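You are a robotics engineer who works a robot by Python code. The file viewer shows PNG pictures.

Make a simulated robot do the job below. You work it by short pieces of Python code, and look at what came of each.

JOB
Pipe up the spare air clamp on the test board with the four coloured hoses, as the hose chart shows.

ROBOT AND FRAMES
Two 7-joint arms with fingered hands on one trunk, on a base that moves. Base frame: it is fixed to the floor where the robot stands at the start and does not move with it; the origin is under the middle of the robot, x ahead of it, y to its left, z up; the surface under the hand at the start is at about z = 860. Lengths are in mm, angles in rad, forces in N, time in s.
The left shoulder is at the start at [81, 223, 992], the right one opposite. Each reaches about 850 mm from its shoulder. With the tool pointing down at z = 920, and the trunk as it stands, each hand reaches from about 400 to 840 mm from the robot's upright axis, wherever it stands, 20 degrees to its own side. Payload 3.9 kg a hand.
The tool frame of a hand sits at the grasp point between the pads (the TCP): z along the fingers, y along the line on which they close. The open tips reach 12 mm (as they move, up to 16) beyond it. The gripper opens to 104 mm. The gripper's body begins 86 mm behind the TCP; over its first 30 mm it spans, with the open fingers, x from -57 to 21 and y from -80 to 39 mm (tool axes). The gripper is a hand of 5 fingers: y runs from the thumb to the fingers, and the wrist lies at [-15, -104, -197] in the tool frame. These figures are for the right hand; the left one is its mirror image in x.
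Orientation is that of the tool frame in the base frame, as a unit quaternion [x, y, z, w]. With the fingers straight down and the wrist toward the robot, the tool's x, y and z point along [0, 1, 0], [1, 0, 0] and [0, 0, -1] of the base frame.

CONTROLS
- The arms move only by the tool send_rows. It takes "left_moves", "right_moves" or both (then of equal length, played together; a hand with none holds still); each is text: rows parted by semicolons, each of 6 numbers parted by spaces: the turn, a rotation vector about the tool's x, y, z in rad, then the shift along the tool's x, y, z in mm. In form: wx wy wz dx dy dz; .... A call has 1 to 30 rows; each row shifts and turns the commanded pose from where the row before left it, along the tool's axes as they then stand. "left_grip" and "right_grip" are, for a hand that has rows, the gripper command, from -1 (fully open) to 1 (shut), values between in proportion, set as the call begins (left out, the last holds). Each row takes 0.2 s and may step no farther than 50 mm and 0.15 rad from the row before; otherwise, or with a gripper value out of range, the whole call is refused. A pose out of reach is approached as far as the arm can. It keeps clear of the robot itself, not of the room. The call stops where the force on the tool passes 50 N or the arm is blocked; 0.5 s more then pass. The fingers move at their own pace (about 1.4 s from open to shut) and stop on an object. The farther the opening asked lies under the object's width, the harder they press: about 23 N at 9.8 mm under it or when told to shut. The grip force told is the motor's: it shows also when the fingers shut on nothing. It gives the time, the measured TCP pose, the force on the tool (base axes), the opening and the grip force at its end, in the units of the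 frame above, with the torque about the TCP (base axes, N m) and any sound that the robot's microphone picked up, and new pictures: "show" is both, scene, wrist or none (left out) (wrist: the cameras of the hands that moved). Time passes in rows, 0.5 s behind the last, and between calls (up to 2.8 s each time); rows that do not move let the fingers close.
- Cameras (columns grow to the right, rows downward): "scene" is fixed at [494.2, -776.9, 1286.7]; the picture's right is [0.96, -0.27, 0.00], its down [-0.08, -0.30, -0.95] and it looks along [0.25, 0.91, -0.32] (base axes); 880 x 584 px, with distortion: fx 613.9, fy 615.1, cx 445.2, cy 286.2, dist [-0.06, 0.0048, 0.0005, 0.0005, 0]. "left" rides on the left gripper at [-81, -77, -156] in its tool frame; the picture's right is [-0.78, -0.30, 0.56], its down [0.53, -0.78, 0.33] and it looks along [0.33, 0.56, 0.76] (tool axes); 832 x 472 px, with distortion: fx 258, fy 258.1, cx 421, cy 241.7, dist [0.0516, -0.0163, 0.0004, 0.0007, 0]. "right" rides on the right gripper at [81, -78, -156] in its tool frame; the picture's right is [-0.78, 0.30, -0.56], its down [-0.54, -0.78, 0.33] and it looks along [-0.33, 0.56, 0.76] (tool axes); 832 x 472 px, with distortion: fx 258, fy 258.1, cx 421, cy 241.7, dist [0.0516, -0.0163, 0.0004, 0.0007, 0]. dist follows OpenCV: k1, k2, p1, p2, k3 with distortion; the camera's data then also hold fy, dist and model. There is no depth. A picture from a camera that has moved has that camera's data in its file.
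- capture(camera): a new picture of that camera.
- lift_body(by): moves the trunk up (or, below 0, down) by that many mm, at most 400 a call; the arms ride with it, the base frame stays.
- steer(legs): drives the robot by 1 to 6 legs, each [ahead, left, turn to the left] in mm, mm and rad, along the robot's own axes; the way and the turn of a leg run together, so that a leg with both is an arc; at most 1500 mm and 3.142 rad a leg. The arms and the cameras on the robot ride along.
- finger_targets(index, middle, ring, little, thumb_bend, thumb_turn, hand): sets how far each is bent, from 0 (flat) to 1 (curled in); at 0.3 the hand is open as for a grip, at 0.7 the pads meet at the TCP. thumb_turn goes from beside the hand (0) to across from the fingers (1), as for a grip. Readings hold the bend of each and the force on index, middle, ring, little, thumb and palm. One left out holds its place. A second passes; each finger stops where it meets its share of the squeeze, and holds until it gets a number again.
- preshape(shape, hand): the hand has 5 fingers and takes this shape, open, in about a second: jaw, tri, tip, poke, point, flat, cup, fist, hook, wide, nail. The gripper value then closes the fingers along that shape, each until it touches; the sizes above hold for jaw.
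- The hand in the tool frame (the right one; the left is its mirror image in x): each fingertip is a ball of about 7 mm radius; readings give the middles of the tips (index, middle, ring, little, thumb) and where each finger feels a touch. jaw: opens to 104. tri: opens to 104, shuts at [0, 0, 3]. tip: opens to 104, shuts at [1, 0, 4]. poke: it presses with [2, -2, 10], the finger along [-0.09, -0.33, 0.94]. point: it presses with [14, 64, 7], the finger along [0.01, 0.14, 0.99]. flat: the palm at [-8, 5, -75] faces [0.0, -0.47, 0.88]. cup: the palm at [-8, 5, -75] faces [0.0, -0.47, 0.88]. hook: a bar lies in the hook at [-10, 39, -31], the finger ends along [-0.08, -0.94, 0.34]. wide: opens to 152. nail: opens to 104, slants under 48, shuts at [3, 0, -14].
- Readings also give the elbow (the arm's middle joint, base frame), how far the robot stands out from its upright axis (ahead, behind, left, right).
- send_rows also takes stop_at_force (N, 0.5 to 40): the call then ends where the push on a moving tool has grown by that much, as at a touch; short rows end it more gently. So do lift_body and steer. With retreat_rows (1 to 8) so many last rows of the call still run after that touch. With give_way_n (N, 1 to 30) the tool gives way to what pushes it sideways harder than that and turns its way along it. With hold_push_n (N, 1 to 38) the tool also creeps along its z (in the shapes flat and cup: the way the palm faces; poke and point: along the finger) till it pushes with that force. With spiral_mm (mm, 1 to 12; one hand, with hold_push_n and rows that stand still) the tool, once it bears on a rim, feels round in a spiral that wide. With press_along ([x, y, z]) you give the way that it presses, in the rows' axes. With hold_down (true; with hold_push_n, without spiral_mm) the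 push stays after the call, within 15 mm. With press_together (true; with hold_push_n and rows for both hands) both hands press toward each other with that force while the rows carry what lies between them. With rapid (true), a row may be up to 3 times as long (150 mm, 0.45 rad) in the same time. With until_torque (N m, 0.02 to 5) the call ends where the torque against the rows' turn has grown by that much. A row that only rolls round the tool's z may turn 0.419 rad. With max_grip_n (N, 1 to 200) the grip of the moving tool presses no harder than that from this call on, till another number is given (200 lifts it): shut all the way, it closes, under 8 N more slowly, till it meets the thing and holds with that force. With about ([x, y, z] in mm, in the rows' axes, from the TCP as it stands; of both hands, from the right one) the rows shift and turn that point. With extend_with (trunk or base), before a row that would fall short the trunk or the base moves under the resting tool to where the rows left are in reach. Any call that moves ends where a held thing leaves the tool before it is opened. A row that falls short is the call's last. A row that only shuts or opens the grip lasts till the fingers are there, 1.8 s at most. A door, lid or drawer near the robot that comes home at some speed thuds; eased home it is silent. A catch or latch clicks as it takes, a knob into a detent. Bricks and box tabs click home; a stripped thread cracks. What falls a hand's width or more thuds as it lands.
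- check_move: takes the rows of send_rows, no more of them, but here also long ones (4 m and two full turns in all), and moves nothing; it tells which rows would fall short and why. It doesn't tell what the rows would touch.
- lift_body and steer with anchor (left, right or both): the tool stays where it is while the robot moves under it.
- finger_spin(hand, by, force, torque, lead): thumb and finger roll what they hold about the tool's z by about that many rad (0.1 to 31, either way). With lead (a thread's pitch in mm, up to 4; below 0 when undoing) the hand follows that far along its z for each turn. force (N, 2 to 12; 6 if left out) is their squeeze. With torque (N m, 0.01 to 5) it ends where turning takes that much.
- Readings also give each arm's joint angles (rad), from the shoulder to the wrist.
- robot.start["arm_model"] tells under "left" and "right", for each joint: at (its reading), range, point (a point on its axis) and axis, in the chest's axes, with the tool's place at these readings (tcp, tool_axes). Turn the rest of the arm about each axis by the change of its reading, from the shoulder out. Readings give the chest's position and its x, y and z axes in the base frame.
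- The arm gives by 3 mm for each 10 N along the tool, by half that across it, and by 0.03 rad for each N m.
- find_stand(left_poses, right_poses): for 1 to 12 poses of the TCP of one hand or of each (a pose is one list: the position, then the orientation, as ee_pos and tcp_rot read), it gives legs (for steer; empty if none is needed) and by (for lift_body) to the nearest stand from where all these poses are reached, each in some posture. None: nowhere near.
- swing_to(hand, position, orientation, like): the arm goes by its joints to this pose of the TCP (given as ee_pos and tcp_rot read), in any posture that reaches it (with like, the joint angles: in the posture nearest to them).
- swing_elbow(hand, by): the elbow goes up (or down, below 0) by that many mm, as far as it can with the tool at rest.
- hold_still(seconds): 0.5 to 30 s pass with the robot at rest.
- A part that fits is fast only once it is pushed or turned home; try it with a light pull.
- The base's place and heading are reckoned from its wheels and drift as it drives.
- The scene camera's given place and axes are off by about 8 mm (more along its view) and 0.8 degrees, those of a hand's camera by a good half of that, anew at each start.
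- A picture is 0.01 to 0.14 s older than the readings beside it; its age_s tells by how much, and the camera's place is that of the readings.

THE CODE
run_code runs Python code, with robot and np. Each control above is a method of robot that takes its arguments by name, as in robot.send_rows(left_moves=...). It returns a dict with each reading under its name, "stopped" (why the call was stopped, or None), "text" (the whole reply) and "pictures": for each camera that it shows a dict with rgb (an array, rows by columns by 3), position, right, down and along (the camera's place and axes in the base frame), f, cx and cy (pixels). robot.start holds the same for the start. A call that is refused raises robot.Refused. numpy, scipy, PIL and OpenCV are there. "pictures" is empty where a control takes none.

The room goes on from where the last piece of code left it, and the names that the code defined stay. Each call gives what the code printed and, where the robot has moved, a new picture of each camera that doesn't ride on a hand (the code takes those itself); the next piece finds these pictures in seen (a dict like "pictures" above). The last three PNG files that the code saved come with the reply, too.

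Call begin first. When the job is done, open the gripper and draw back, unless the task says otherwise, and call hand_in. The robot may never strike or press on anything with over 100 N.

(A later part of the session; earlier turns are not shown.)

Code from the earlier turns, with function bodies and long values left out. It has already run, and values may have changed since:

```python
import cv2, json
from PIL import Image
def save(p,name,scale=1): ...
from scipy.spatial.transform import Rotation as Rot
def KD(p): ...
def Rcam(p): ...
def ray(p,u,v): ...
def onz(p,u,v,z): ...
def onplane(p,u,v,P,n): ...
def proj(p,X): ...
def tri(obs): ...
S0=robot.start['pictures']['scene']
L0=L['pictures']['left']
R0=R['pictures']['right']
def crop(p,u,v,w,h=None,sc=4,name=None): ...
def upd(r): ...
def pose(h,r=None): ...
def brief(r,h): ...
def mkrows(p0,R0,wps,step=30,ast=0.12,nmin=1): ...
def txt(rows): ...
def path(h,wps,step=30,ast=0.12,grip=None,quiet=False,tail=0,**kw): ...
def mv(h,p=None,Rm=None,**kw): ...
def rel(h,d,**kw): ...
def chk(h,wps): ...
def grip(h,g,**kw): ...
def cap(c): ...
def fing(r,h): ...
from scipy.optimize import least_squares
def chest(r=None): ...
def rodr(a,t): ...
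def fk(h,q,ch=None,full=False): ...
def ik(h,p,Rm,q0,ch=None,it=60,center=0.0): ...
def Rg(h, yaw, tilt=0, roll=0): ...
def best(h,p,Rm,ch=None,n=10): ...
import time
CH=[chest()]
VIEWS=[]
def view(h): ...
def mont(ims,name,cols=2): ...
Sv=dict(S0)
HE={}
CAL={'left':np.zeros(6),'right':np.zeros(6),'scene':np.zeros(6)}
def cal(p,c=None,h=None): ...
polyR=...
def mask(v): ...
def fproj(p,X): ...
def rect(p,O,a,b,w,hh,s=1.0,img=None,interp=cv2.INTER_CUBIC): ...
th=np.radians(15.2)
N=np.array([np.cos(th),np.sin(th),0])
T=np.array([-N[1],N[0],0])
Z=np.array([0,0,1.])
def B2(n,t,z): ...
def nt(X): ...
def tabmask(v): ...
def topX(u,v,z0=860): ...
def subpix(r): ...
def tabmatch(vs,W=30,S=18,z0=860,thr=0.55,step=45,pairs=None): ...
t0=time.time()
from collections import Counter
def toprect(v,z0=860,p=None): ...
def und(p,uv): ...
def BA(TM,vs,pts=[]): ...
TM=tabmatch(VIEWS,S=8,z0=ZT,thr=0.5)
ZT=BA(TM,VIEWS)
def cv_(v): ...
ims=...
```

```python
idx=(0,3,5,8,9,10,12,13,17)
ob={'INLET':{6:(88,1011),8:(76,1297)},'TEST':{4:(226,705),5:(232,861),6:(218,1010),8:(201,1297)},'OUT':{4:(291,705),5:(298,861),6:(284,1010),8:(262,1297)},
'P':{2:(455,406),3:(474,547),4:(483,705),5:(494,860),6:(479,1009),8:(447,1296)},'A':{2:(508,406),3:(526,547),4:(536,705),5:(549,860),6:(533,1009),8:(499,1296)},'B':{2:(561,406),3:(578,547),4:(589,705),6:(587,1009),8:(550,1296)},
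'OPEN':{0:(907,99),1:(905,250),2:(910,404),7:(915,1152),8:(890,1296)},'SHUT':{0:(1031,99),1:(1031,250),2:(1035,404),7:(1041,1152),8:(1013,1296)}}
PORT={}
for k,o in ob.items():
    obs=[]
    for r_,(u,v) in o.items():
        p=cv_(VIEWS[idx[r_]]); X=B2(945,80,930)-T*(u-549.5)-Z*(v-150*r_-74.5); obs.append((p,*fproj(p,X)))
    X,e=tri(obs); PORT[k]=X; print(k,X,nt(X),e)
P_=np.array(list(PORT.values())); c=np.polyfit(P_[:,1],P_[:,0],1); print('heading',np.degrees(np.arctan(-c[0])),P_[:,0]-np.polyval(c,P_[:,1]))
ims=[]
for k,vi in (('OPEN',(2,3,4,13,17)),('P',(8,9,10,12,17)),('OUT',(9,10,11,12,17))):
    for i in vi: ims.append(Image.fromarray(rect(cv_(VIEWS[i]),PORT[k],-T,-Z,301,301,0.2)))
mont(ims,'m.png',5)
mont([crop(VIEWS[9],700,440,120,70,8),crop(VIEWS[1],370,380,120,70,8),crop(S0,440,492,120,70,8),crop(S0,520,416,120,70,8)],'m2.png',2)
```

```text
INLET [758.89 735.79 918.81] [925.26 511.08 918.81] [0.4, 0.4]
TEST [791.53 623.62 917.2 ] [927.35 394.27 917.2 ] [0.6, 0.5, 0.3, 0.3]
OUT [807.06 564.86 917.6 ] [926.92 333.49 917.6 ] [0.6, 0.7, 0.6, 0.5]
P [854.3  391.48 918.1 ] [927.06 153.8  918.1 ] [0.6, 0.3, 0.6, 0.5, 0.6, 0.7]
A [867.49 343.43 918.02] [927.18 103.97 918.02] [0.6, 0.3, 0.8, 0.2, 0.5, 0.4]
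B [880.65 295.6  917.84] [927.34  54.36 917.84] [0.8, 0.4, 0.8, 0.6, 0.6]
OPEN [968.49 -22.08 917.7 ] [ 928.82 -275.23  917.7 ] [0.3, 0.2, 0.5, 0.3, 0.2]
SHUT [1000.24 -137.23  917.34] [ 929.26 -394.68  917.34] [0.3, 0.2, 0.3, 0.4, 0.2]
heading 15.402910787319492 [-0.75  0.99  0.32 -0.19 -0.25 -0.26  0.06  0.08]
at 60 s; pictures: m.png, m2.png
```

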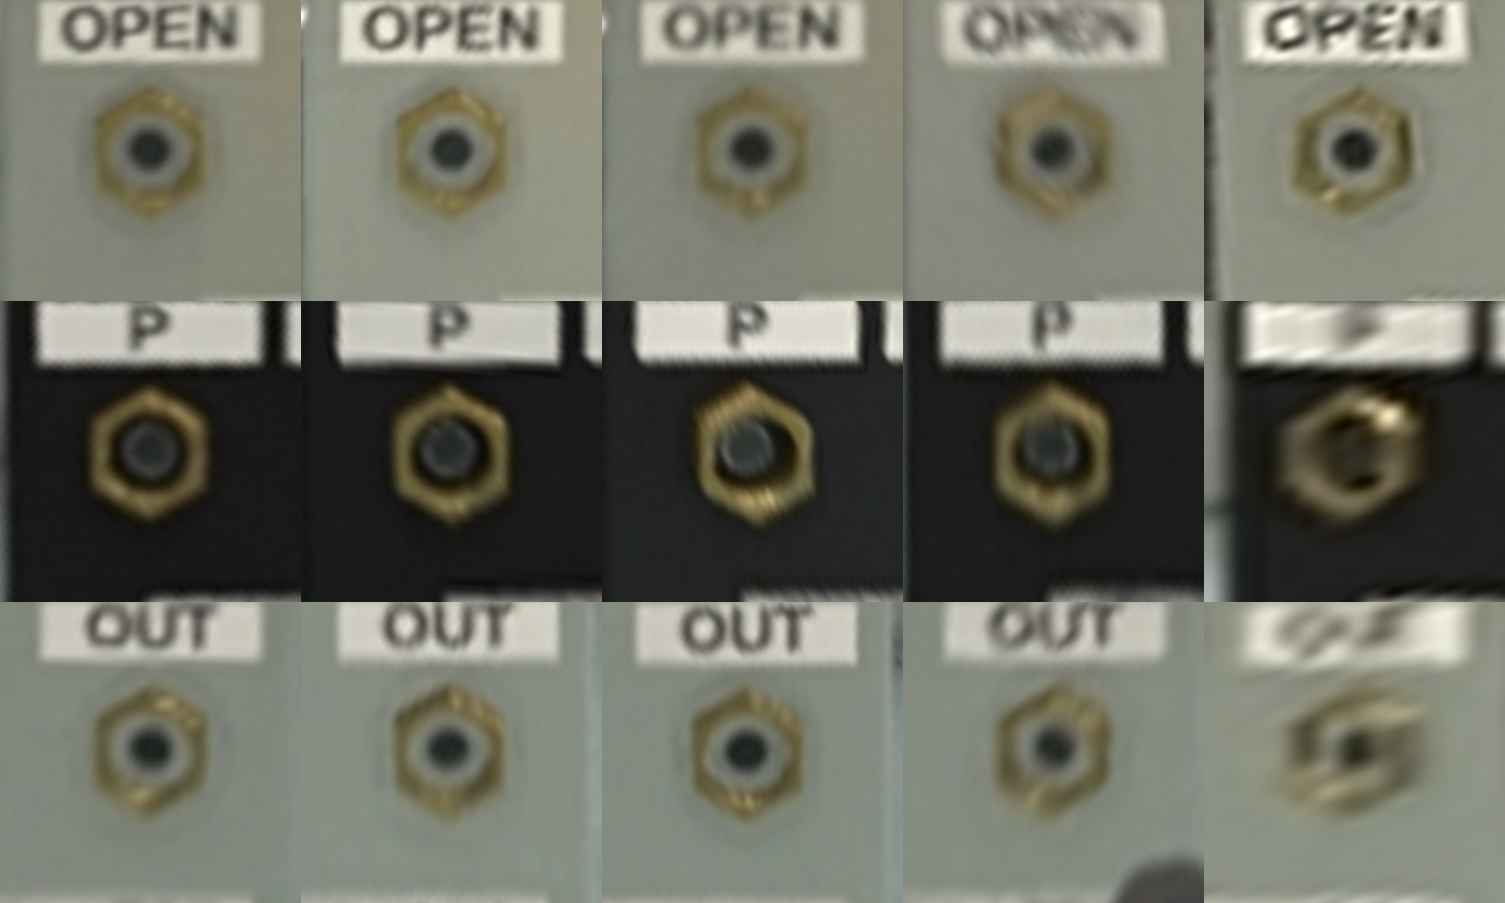

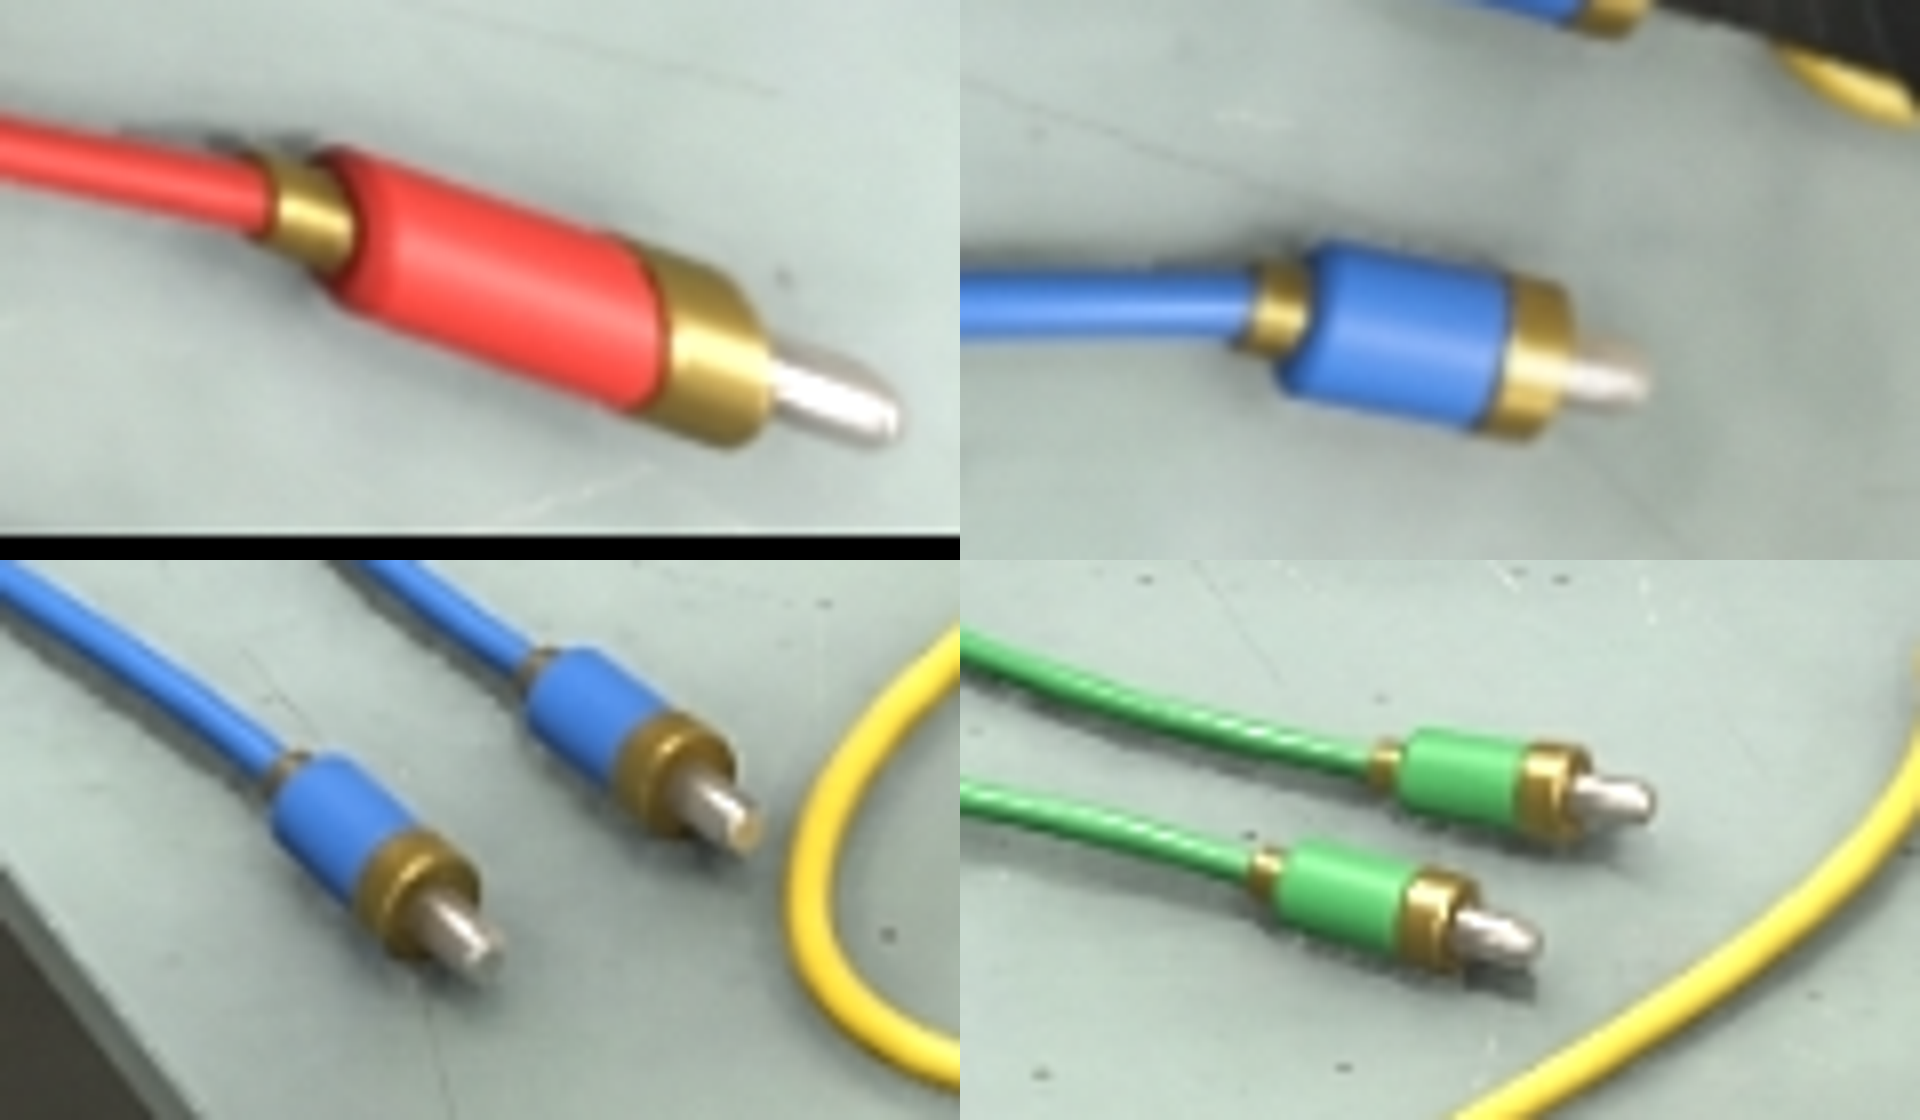

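```python
th=np.radians(15.4); N=np.array([np.cos(th),np.sin(th),0]); T=np.array([-N[1],N[0],0])
for k in PORT: print(k,nt(PORT[k]))
from PIL import ImageDraw
def topimg(p,n,t,w,hh,s,z=None,grid=50):
    z=ZT+9 if z is None else z
    im=Image.fromarray(rect(p,B2(n,t,z),-T,-N,w,hh,s)); d=ImageDraw.Draw(im,'RGBA')
    if grid:
        for tt in np.arange(np.ceil((t-w*s/2)/grid)*grid,t+w*s/2,grid):
            u=(w-1)/2-(tt-t)/s; d.line([(u,0),(u,hh)],fill=(0,0,0,50)); d.text((u+2,2),'%d'%tt,fill=(160,0,0,255))
        for nn in np.arange(np.ceil((n-hh*s/2)/grid)*grid,n+hh*s/2,grid):
            v=(hh-1)/2-(nn-n)/s; d.line([(0,v),(w,v)],fill=(0,0,0,50)); d.text((2,v+1),'%d'%nn,fill=(160,0,0,255))
    return im
topimg(cv_(Sv),780,60,1650,860,0.8,ZT+4).save('m.png')
mont([topimg(cv_(VIEWS[1]),540,-390,700,600,0.2,grid=10),topimg(cv_(VIEWS[8]),680,70,700,600,0.2,grid=10),topimg(cv_(VIEWS[2]),710,-320,700,600,0.2,grid=10),topimg(cv_(VIEWS[3]),850,-330,700,600,0.2,grid=10)],'m2.png')
```

```text
INLET [927.03 507.85 918.81]
TEST [928.72 391.03 917.2 ]
OUT [928.08 330.26 917.6 ]
P [927.59 150.56 918.1 ]
A [927.54 100.73 918.02]
B [927.53  51.12 917.84]
OPEN [ 927.85 -278.47  917.7 ]
SHUT [ 927.88 -397.92  917.34]
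at 60 s; pictures: m.png, m2.png
```

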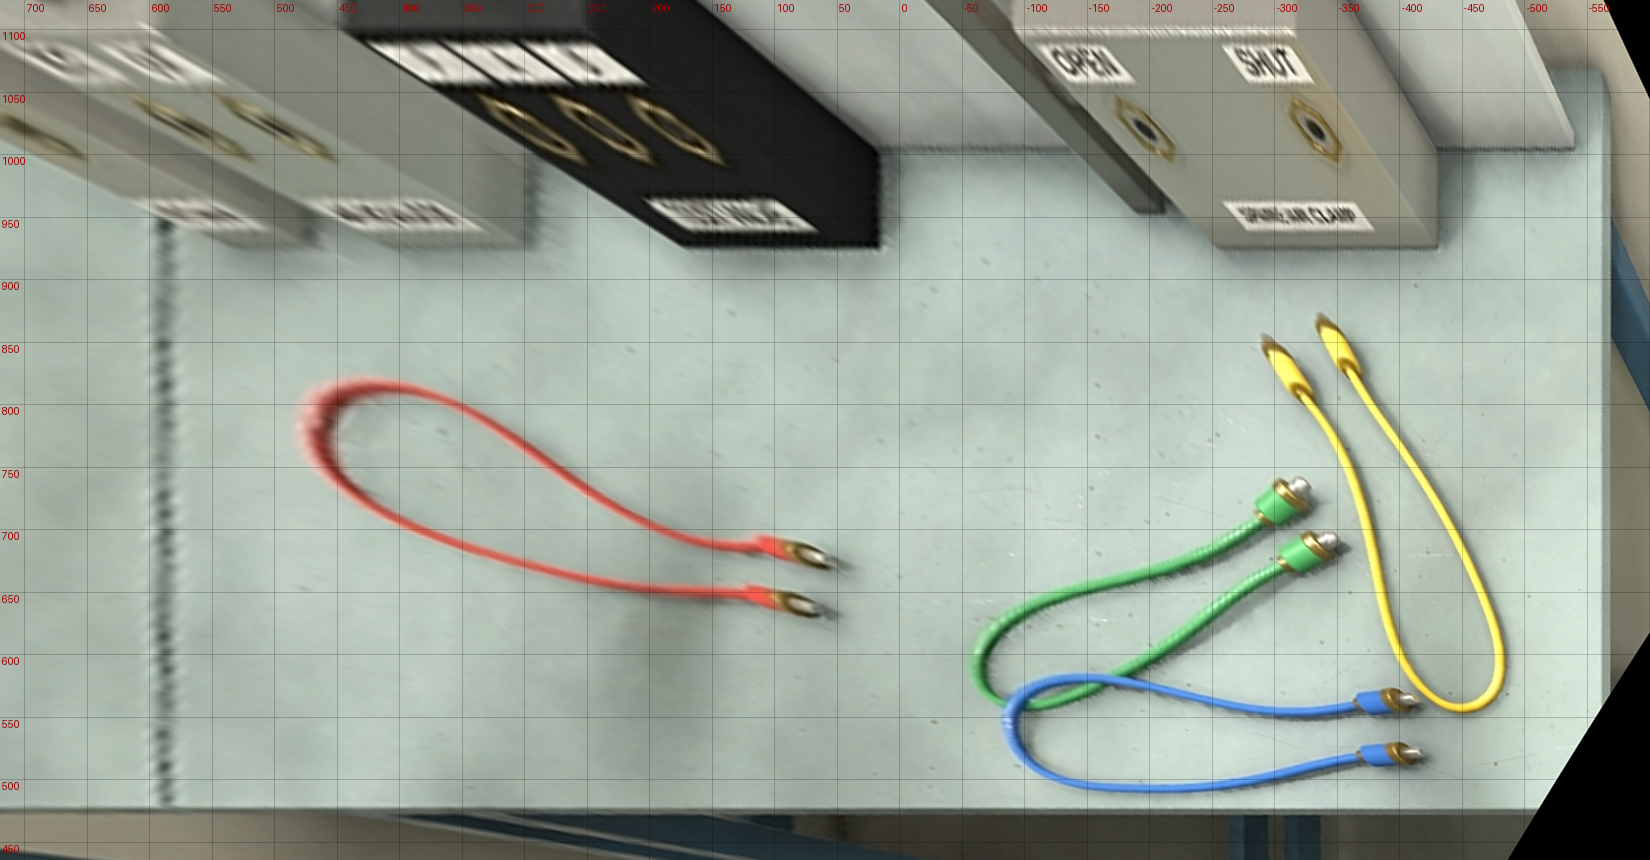

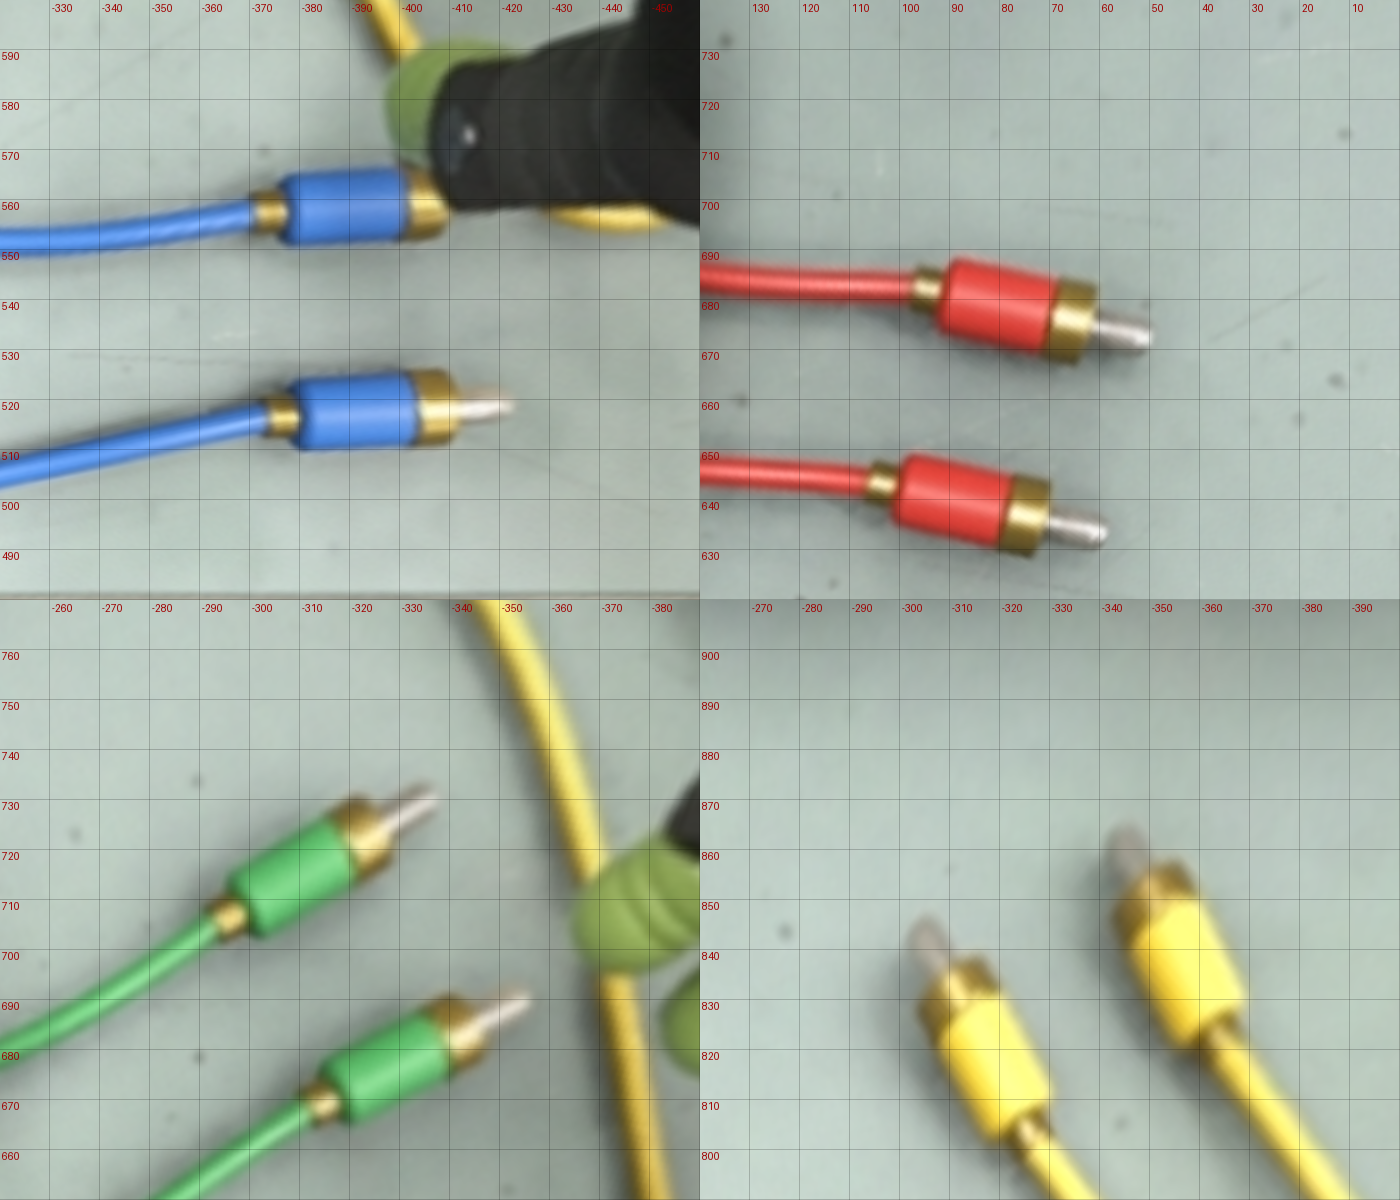

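```python
Sc=cv_(Sv)
for n,uv in dict(legA=(273,566),legB=(256,541),legC=(201,400)).items(): print(n,nt(onz(Sc,*uv,0)))
def lookat(h,C,target,upv=(0,0,1),spin=0):
    t,Rc=HE[h]; a=np.array(target,float)-C; a/=np.linalg.norm(a); r=np.cross(a,upv); r/=np.linalg.norm(r); d=np.cross(a,r)
    M=rodr(a,np.radians(spin))@np.array([r,d,a]).T; Rt=M@Rc.T; return np.array(C)-Rt@t,Rt
mv('left',(520,330,1100),Rg('left',-90),tail=1)
r=mv('right',(480,-330,1100),Rg('right',150,-10,0),tail=2); a=view('right'); print(r['right_joint angles'])
r=mv('right',(430,-380,1100),Rg('right',140,-35,0)@rodr([1,0,0],0.0),tail=2); b=view('right'); print(r['right_joint angles'])
r=mv('left',(450,330,1100),Rg('left',-140,-25,0),tail=2); c=view('left'); print(r['left_joint angles'])
mont([a,b,c],'m.png')
```

```text
legA [526.67 550.78   0.  ]
legB [511.63 676.13   0.  ]
legC [ 530.67 1658.76    0.  ]
left t 62.9 stop None p [ 520.5  327.8 1099.5] x [0. 1. 0.] z [ 0.  0. -1.] F [-0.3, 0.1, 1.0] T [0.01, 0.02, 0.02] w 36.3 gf 0.1
right t 64.3 stop None p [ 544.5 -286.2 1124.4] x [-0.45  0.89 -0.08] z [ 0.06 -0.06 -1.  ] F [-0.2, 0.2, 0.4] T [0.01, 0.0, 0.02] w 36.3 gf 0.1
[2.288, 0.873, -1.141, 1.429, -1.529, 1.724, -3.004]
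right t 64.9 stop None p [ 541.3 -289.  1124.3] x [-0.45  0.89 -0.07] z [ 0.06 -0.06 -1.  ] F [-0.2, -0.5, -0.4] T [-0.03, 0.01, -0.01] w 36.3 gf 0.0
[2.288, 0.881, -1.14, 1.44, -1.525, 1.726, -3.002]
left t 67.4 stop None p [ 448.   328.1 1099.2] x [0.69 0.58 0.42] z [ 0.32  0.27 -0.91] F [-0.1, -0.4, 0.0] T [0.01, 0.01, 0.02] w 36.3 gf 0.1
[2.339, 1.203, -1.119, 1.861, 1.766, -1.681, -0.248]
at 67 s; pictures: scene, m.png
```

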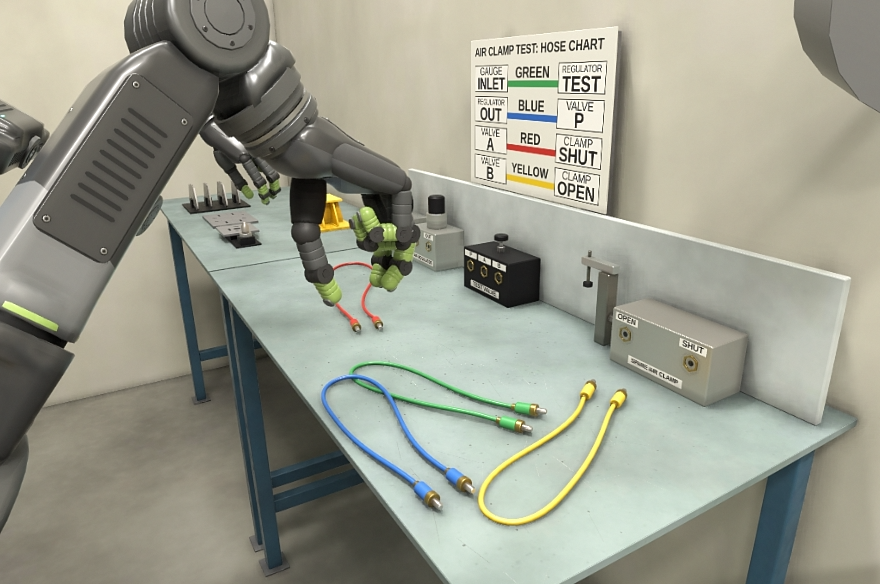

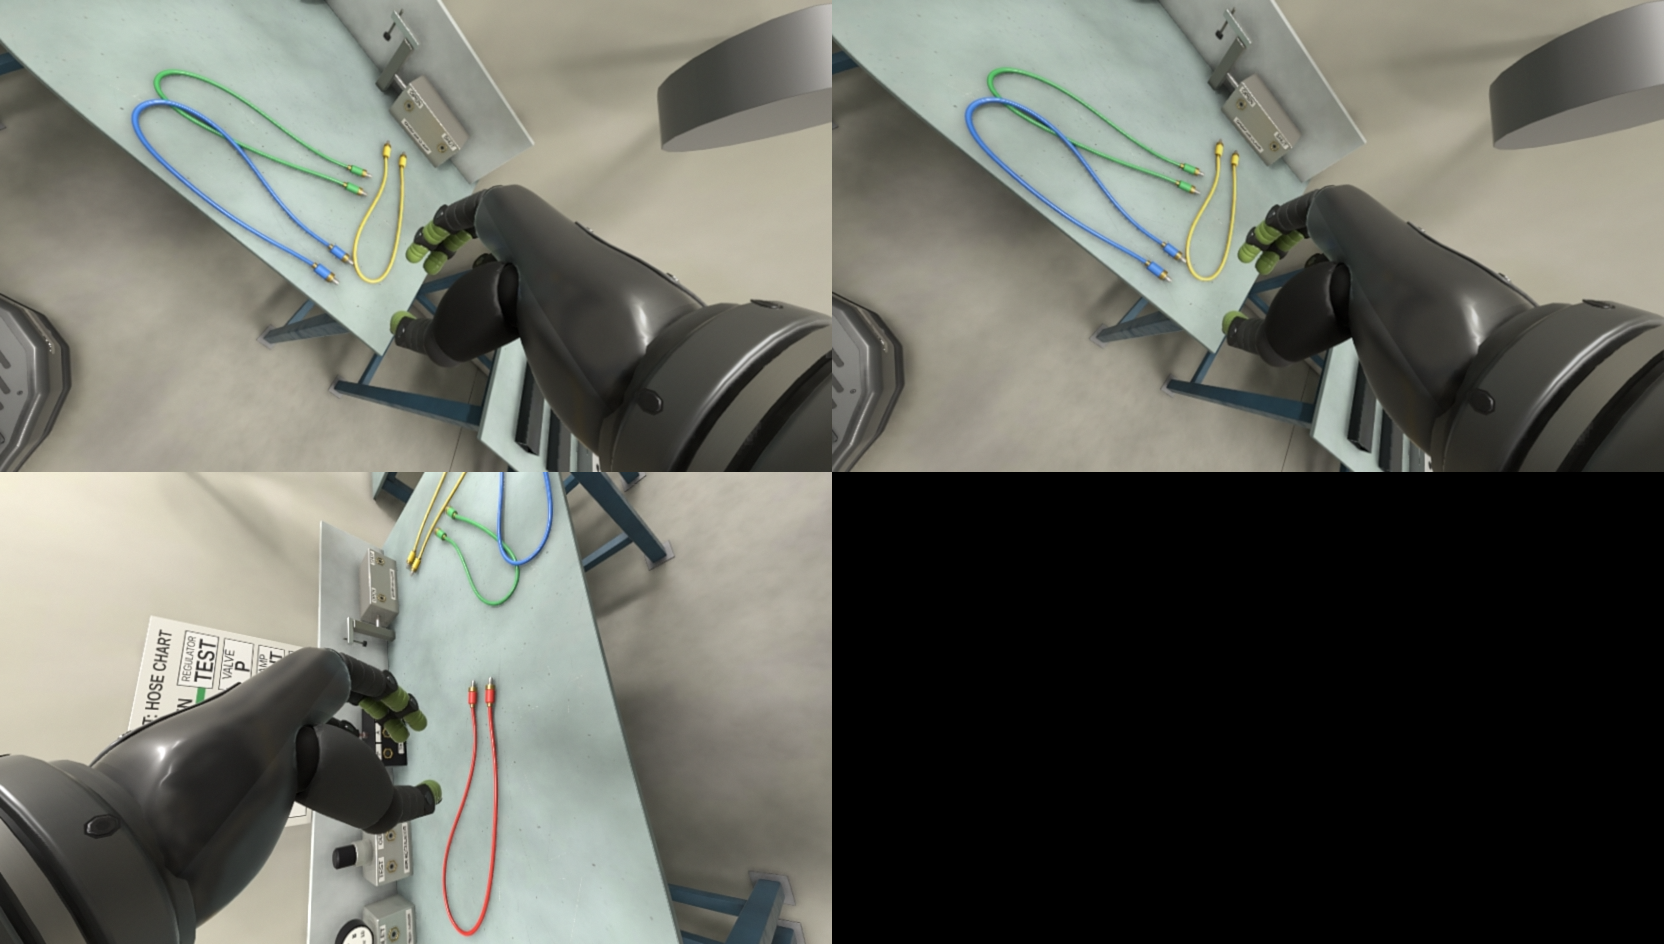

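```python
ca,cc=cal(a),cal(c); R0c=cv_(VIEWS[16]); L0c=cv_(VIEWS[15])
print('legs',[nt(onz(ca,*uv,0)) for uv in((268,336),(340,388))],[nt(onz(cc,u,v-472,0)) for u,v in((657,558),(765,890),(632,476))])
print('hood',[ (nt(X),e) for X,e in (tri([(ca,657,92),(R0c,920/1.5,78/1.5)]),tri([(ca,662,150),(R0c,938/1.5,165/1.5),(cv_(VIEWS[0]),725,70)]),tri([(ca,662,150),(Sc,815,70)]))])
for z in(100,200,300,400):
    print(z,[onz(ca,*uv,z)[:2] for uv in((0,293),(40,315),(70,345),(70,390),(45,425),(0,468))],[onz(L0c,u/1.5,v/1.5,z)[:2] for u,v in((1045,690),(1045,610),(1085,570),(1150,553),(1247,555))])
print(nt(Sc['position']))
print(robot.find_stand(left_poses=[list(PORT['INLET']-N*25)+list(Rot.from_matrix(Rg('left',15.4,0)).as_quat())])['text'])
for k in('TEST','P','B'):
  for tl in (0,30): print(k,tl,robot.find_stand(left_poses=[list(PORT[k]-N*25)+list(Rot.from_matrix(Rg('left',15.4,tl)).as_quat())])['text'])
for k in('SHUT','B'):
  for tl in (0,30): print(k,tl,robot.find_stand(right_poses=[list(PORT[k]-N*25)+list(Rot.from_matrix(Rg('right',15.4,tl)).as_quat())])['text'])
```

```text
legs [array([ 527.68, -501.3 ,    0.  ]), array([ 527.34, -891.2 ,    0.  ])] [array([ 534.31, -505.86,    0.  ]), array([543.76, 561.84,   0.  ]), array([ 528.84, -889.42,    0.  ])]
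hood [(array([ 947.64, -556.52, 1272.55]), [0.6, 0.6]), (array([ 905.5 , -635.28, 1248.61]), [0.3, 2.0, 2.0]), (array([ 793.52, -578.61, 1272.92]), [19.9, 19.9])]
100 [array([223.49, 140.51]), array([256.46,  50.19]), array([265.45, -53.07]), array([ 218.71, -155.9 ]), array([ 152.37, -199.29]), array([  43.2 , -226.85])] [array([110.32, 240.85]), array([221.65, 155.46]), array([262.67,  54.69]), array([257.95, -47.31]), array([ 210.19, -158.41])]
200 [array([241.53, 107.58]), array([271.69,  24.98]), array([279.91, -69.47]), array([ 237.16, -163.53]), array([ 176.48, -203.21]), array([  76.63, -228.43])] [array([134.43, 242.79]), array([236.7 , 164.34]), array([274.38,  71.78]), array([270.04, -21.93]), array([ 226.17, -124.  ])]
300 [array([259.57,  74.66]), array([286.92,  -0.24]), array([294.37, -85.88]), array([ 255.61, -171.16]), array([ 200.59, -207.14]), array([ 110.06, -230.  ])] [array([158.53, 244.73]), array([251.75, 173.23]), array([286.09,  88.86]), array([282.14,   3.45]), array([242.15, -89.58])]
400 [array([277.62,  41.73]), array([302.15, -25.46]), array([ 308.83, -102.28]), array([ 274.06, -178.79]), array([ 224.71, -211.06]), array([ 143.49, -231.57])] [array([182.64, 246.67]), array([266.8 , 182.11]), array([297.8 , 105.94]), array([294.24,  28.83]), array([258.13, -55.16])]
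[ 262.07 -873.54 1285.65]
legs: [[225.0, 225.0, 0.0]]
by: 0.0
TEST 0 legs: [[300.0, 75.0, 0.0]]
by: 0.0
TEST 30 legs: [[150.0, 75.0, 0.0]]
by: 0.0
P 0 legs: [[300.0, 0.0, 0.0]]
by: 0.0
P 30 legs: [[225.0, 0.0, 0.0]]
by: 0.0
B 0 legs: [[300.0, 0.0, 0.0]]
by: 0.0
B 30 legs: [[225.0, 0.0, 0.0]]
by: 0.0
SHUT 0 legs: [[375.0, -75.0, 0.0], [0.0, 0.0, 0.262]]
by: 0.0
SHUT 30 legs: [[300.0, 0.0, 0.0]]
by: 0.0
B 0 legs: [[225.0, 300.0, 0.0], [0.0, 0.0, 0.524]]
by: 0.0
B 30 legs: [[225.0, 225.0, 0.0], [0.0, 0.0, 0.262]]
by: 0.0
at 67 s; pictures: scene
```

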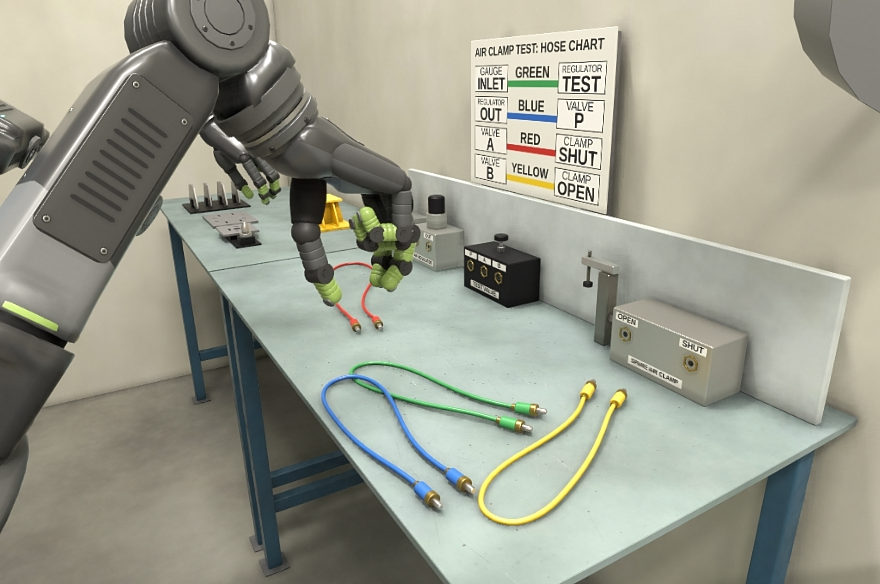

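```python
MW,MH=1200,560; MO=lambda:B2(740,10,ZT)
def trect(v,p):
    g=cv2.cvtColor(v['rgb'],cv2.COLOR_RGB2GRAY).astype(np.float32)
    hsv=cv2.cvtColor(cv2.GaussianBlur(v['rgb'],(0,0),1),cv2.COLOR_RGB2HSV)
    tm=tabmask(v)&cv2.erode((hsv[...,1]<70).astype(np.uint8)*255,np.ones((7,7),np.uint8))
    im=rect(p,MO(),-T,-N,MW,MH,1.0,g); m=cv2.erode(rect(p,MO(),-T,-N,MW,MH,1.0,tm,cv2.INTER_NEAREST),np.ones((5,5),np.uint8))>0
    m[:95]=False; m[-22:]=False; m[:,:28]=False; m[:,-35:]=False
    l=np.log(np.maximum(im,20))*m; mf=m.astype(np.float32); G=lambda a,s:cv2.GaussianBlur(a,(0,0),s)
    b=G(l,1.3)/(G(mf,1.3)+1e-6)-G(l,4)/(G(mf,4)+1e-6); m=cv2.erode(m.astype(np.uint8),np.ones((5,5),np.uint8))>0
    return (np.clip(b,-0.08,0.01)*m).astype(np.float32),m
def mapX(u,v): return MO()-T*(np.asarray(u,float)[...,None]-(MW-1)/2)-N*(np.asarray(v,float)[...,None]-(MH-1)/2)
MS=np.zeros((MH,MW),np.float32);MWt=np.zeros((MH,MW),np.float32); GX=mapX(*np.meshgrid(np.arange(MW),np.arange(MH)))
def addmap(v,p):
    global MS,MWt,MAP
    b,m=trect(v,p); d=np.linalg.norm(GX-p['position'],axis=2); w=m*((p['position'][2]-ZT)/d*(p['f']/d)**2)**1.5
    MS+=(b*w).astype(np.float32);MWt+=w.astype(np.float32); MAP=(MS/(MWt+0.01)).astype(np.float32)
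for v in VIEWS[:18]: addmap(v,cv_(v))
Image.fromarray(np.clip(128+MAP*3000,0,255).astype(np.uint8)).save('m.png')
# world (start frame) <- odometry frame
OD={'R':np.eye(3),'t':np.zeros(3)}
def o2w(X): return OD['R']@np.array(X,float)+OD['t']
def w2o(X): return OD['R'].T@(np.array(X,float)-OD['t'])
def setcam(p,pos,M):
    q=dict(p);q['position']=pos;q['right'],q['down'],q['along']=M.T;return q
def wcam(v):
    if v['h']=='scene': q=dict(Sc);q['rgb']=v['rgb'];return q
    p=cal(v); return setcam(p,o2w(p['position']),OD['R']@Rcam(p))
def mapmatch(v,p,S,W=28,step=28,thr=0.5):
    b,m=trect(v,p);X=[];U=[]
    for y in range(W+S,MH-W-S,step):
        for x in range(W+S,MW-W-S,step):
            if m[y-W:y+W+1,x-W:x+W+1].mean()<0.6: continue
            mx,dx,dy=subpix(cv2.matchTemplate(MAP[y-W-S:y+W+S+1,x-W-S:x+W+S+1],b[y-W:y+W+1,x-W:x+W+1],cv2.TM_CCOEFF_NORMED))
            if mx>thr: X.append(mapX(x+dx-S,y+dy-S));U.append(fproj(p,mapX(x,y)))
    return np.array(X),np.array(U)
def locate(v,S=20,update=True,quiet=False):
    # returns the camera pose in the world frame; updates the odometry offset
    p0=wcam(v); p=p0; C0=p0['position'];M0=Rcam(p0)
    def mk(x,n=9):
        Rz=rodr(Z,x[2]/500); e=x[3:] if n==9 else np.zeros(6)
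        return setcam(p0,C0+np.r_[x[:2],0]+e[:3],Rz@Rot.from_rotvec(e[3:]/300).as_matrix()@M0)
    x=np.zeros(9)
    for s_ in (S,5):
        X,U=mapmatch(v,p,s_)
        if len(X)<6: print('locate: too few',len(X)); v['w']=p0; return p0
        if s_==S:
            d=X-np.array([onz(p,*u,ZT) for u in U]); x[:2]=np.median(d,0)[:2]
        def res(x):
            u,w=fproj(mk(x),X); r=np.r_[u-U[:,0],w-U[:,1]]/0.6; return np.r_[np.sign(r)*np.sqrt(np.log1p(r*r)),x[:3]/(10 if update else 0.5),x[3:]/np.array([.7,.7,.7,.5,.5,.5])]
        s=least_squares(res,x);x=s.x;p=mk(x)
    if update:
        Rz=rodr(Z,x[2]/500); OD['t']=Rz@(OD['t']-C0)+C0+np.r_[x[:2],0]; OD['R']=Rz@OD['R']
    if not quiet: print('locate n',len(X),'shift',x[:2],'yaw deg %.2f'%np.degrees(x[2]/500),'noise',x[3:],'res px %.2f'%(np.median(np.abs(s.fun[:2*len(X)]))*0.6))
    v['w']=p; return p
for v in (a,c): locate(v,update=False)
def chest_at(n,t,dh):
    c0,C0=CH[0]; Rz=rodr(Z,th+np.radians(dh)); return B2(n,t,0)+Rz@(c0-np.array([4,2.7,0])),Rz@C0
def Rt(h,yaw,tilt=0,roll=0): return Rg(h,yaw+15.4,tilt,roll)
q0={'left':[2.0,1.0,-1.3,1.3,1.1,-1.3,1.6],'right':[2.0,0.5,-1.4,1.2,-2.1,1.4,-1.2]}
for h,k,stands in (('left','INLET',[(230,200,0),(230,100,0),(230,250,15),(230,200,-15)]),('left','P',[(230,-100,0),(230,-200,0)]),('right','SHUT',[(230,-100,0),(230,-200,0),(230,-150,15)])):
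    for st in stands:
        for tl in (0,10,20,30):
            q,e,m,pts=ik(h,PORT[k]-N*20,Rt(h,0,tl),q0[h],chest_at(*st),center=0.3); print(h,k,st,tl,'err %.3f marg %.2f'%(e,m),q,'elbow',nt(pts[3]).round())
```

```text
locate n 130 shift [-0.37  0.44] yaw deg 0.01 noise [-0.73  0.87  0.17  0.14  0.14  0.21] res px 0.07
locate n 188 shift [ 0.25 -0.44] yaw deg 0.02 noise [ 0.49 -0.85  0.84  0.32  0.07  0.32] res px 0.09
left INLET (230, 200, 0) 0 err 0.000 marg 0.12 [ 2.13  0.33 -1.86  0.77  1.29 -1.88  1.86] elbow [ 609.  507. 1085.]
left INLET (230, 200, 0) 10 err 0.000 marg 0.19 [ 2.16  0.46 -1.84  1.06  1.25 -1.82  2.09] elbow [ 593.  548. 1089.]
left INLET (230, 200, 0) 20 err 0.000 marg 0.22 [ 2.13  0.57 -1.76  1.28  1.11 -1.79  2.28] elbow [ 580.  580. 1077.]
left INLET (230, 200, 0) 30 err 0.000 marg 0.21 [ 2.03  0.66 -1.61  1.45  0.91 -1.79  2.41] elbow [ 572.  605. 1048.]
left INLET (230, 100, 0) 0 err 0.000 marg 0.18 [ 2.09  0.48 -1.74  0.71  1.11 -1.83  1.67] elbow [ 597.  453. 1068.]
left INLET (230, 100, 0) 10 err 0.000 marg 0.24 [ 2.1   0.63 -1.72  1.01  1.08 -1.77  1.9 ] elbow [ 573.  496. 1067.]
left INLET (230, 100, 0) 20 err 0.000 marg 0.28 [ 2.05  0.75 -1.62  1.24  0.97 -1.73  2.06] elbow [ 553.  528. 1050.]
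left INLET (230, 100, 0) 30 err 0.000 marg 0.30 [ 1.93  0.84 -1.46  1.42  0.8  -1.71  2.19] elbow [ 538.  551. 1021.]
left INLET (230, 250, 15) 0 err 0.115 marg 0.11 [ 2.04 -0.17 -1.59  0.43  1.04 -1.9   1.75] elbow [ 568.  491. 1062.]
left INLET (230, 250, 15) 10 err 0.000 marg 0.19 [ 2.01 -0.21 -1.51  0.35  0.94 -1.77  1.81] elbow [ 569.  476. 1055.]
left INLET (230, 250, 15) 20 err 0.000 marg 0.27 [ 2.05  0.   -1.65  0.82  1.06 -1.73  2.15] elbow [ 561.  547. 1065.]
left INLET (230, 250, 15) 30 err 0.000 marg 0.27 [ 1.99  0.12 -1.55  1.08  0.89 -1.73  2.34] elbow [ 554.  584. 1047.]
left INLET (230, 200, -15) 0 err 0.000 marg 0.05 [ 2.28  0.81 -1.97  1.18  1.3  -1.96  2.02] elbow [ 630.  553. 1091.]
left INLET (230, 200, -15) 10 err 0.000 marg 0.08 [ 2.25  0.92 -1.88  1.38  1.19 -1.93  2.18] elbow [ 615.  582. 1078.]
left INLET (230, 200, -15) 20 err 0.000 marg 0.09 [ 2.18  1.01 -1.75  1.56  1.05 -1.91  2.32] elbow [ 603.  605. 1057.]
left INLET (230, 200, -15) 30 err 0.000 marg 0.11 [ 2.05  1.09 -1.59  1.71  0.88 -1.9   2.43] elbow [ 592.  622. 1031.]
left P (230, -100, 0) 0 err 0.000 marg 0.10 [ 2.13  0.21 -1.88  0.72  1.35 -1.91  1.92] elbow [ 617.  169. 1087.]
left P (230, -100, 0) 10 err 0.000 marg 0.17 [ 2.18  0.34 -1.88  1.02  1.32 -1.83  2.17] elbow [ 604.  210. 1097.]
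left P (230, -100, 0) 20 err 0.000 marg 0.21 [ 2.16  0.44 -1.82  1.24  1.19 -1.8   2.37] elbow [ 595.  242. 1089.]
left P (230, -100, 0) 30 err 0.000 marg 0.19 [ 2.07  0.53 -1.68  1.43  0.99 -1.82  2.52] elbow [ 590.  268. 1064.]
left P (230, -200, 0) 0 err 0.000 marg 0.15 [ 2.12  0.4  -1.82  0.77  1.22 -1.86  1.79] elbow [ 604.  130. 1078.]
left P (230, -200, 0) 10 err 0.000 marg 0.21 [ 2.14  0.54 -1.8   1.05  1.18 -1.8   2.02] elbow [ 584.  171. 1080.]
left P (230, -200, 0) 20 err 0.000 marg 0.24 [ 2.1   0.65 -1.71  1.27  1.05 -1.77  2.19] elbow [ 569.  203. 1065.]
left P (230, -200, 0) 30 err 0.000 marg 0.24 [ 1.99  0.74 -1.55  1.45  0.86 -1.76  2.32] elbow [ 557.  227. 1035.]
right SHUT (230, -100, 0) 0 err 0.000 marg 0.16 [ 2.17  0.28 -1.99  0.76 -1.72  1.85 -1.25] elbow [ 610. -399. 1095.]
right SHUT (230, -100, 0) 10 err 0.000 marg 0.24 [ 2.22  0.41 -1.98  1.05 -1.77  1.76 -1.01] elbow [ 593. -439. 1106.]
right SHUT (230, -100, 0) 20 err 0.000 marg 0.31 [ 2.24  0.51 -1.95  1.27 -1.88  1.7  -0.8 ] elbow [ 580. -469. 1105.]
right SHUT (230, -100, 0) 30 err 0.000 marg 0.35 [ 2.23  0.59 -1.94  1.45 -2.01  1.65 -0.61] elbow [ 569. -493. 1099.]
right SHUT (230, -200, 0) 0 err 0.000 marg 0.10 [ 2.14  0.05 -1.98  0.6  -1.67  1.91 -1.19] elbow [ 620. -423. 1089.]
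right SHUT (230, -200, 0) 10 err 0.000 marg 0.20 [ 2.22  0.18 -2.    0.94 -1.67  1.81 -0.91] elbow [ 610. -467. 1110.]
right SHUT (230, -200, 0) 20 err 0.000 marg 0.27 [ 2.25  0.27 -1.99  1.17 -1.75  1.73 -0.68] elbow [ 602. -496. 1118.]
right SHUT (230, -200, 0) 30 err 0.000 marg 0.32 [ 2.26  0.34 -1.99  1.36 -1.88  1.69 -0.48] elbow [ 596. -518. 1118.]
right SHUT (230, -150, 15) 0 err 0.000 marg 0.08 [ 2.32  0.66 -2.1   1.17 -1.66  1.93 -1.  ] elbow [ 644. -466. 1114.]
right SHUT (230, -150, 15) 10 err 0.000 marg 0.12 [ 2.34  0.75 -2.05  1.37 -1.77  1.88 -0.81] elbow [ 632. -495. 1110.]
right SHUT (230, -150, 15) 20 err 0.000 marg 0.16 [ 2.33  0.83 -2.    1.55 -1.9   1.85 -0.64] elbow [ 623. -518. 1100.]
right SHUT (230, -150, 15) 30 err 0.000 marg 0.18 [ 2.31  0.9  -1.97  1.7  -2.04  1.83 -0.49] elbow [ 615. -536. 1088.]
at 67 s; pictures: m.png
```

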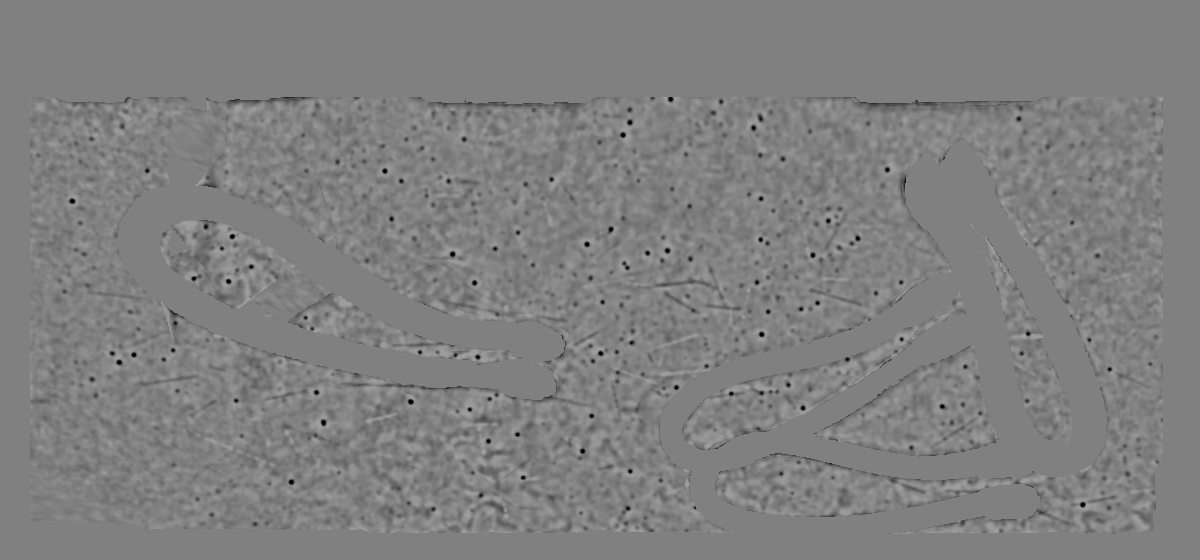

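```python
r=mv('right',(520,-250,1120),Rg('right',75,60,0),tail=2); d1=view('right'); print(r['right_joint angles'])
r=mv('right',(480,-200,1200),Rg('right',60,70,0),tail=2); d2=view('right'); print(r['right_joint angles'])
mont([d1,d2],'m.png')
```

```text
right t 70.2 stop None p [ 518.9 -250.6 1120.5] x [0.13 0.48 0.87] z [ 0.22  0.84 -0.5 ] F [-0.5, -0.5, -0.1] T [0.0, 0.01, 0.03] w 36.3 gf 0.0
[1.957, 1.307, -0.974, 1.897, -1.37, 1.077, -1.803]
right t 71.7 stop None p [ 481.  -198.8 1199.6] x [0.17 0.3  0.94] z [ 0.47  0.81 -0.34] F [0.3, 0.3, 0.0] T [-0.03, -0.03, -0.03] w 36.3 gf 0.1
[2.162, 1.183, -0.932, 2.11, -1.721, 1.265, -1.108]
at 72 s; pictures: scene, m.png
```

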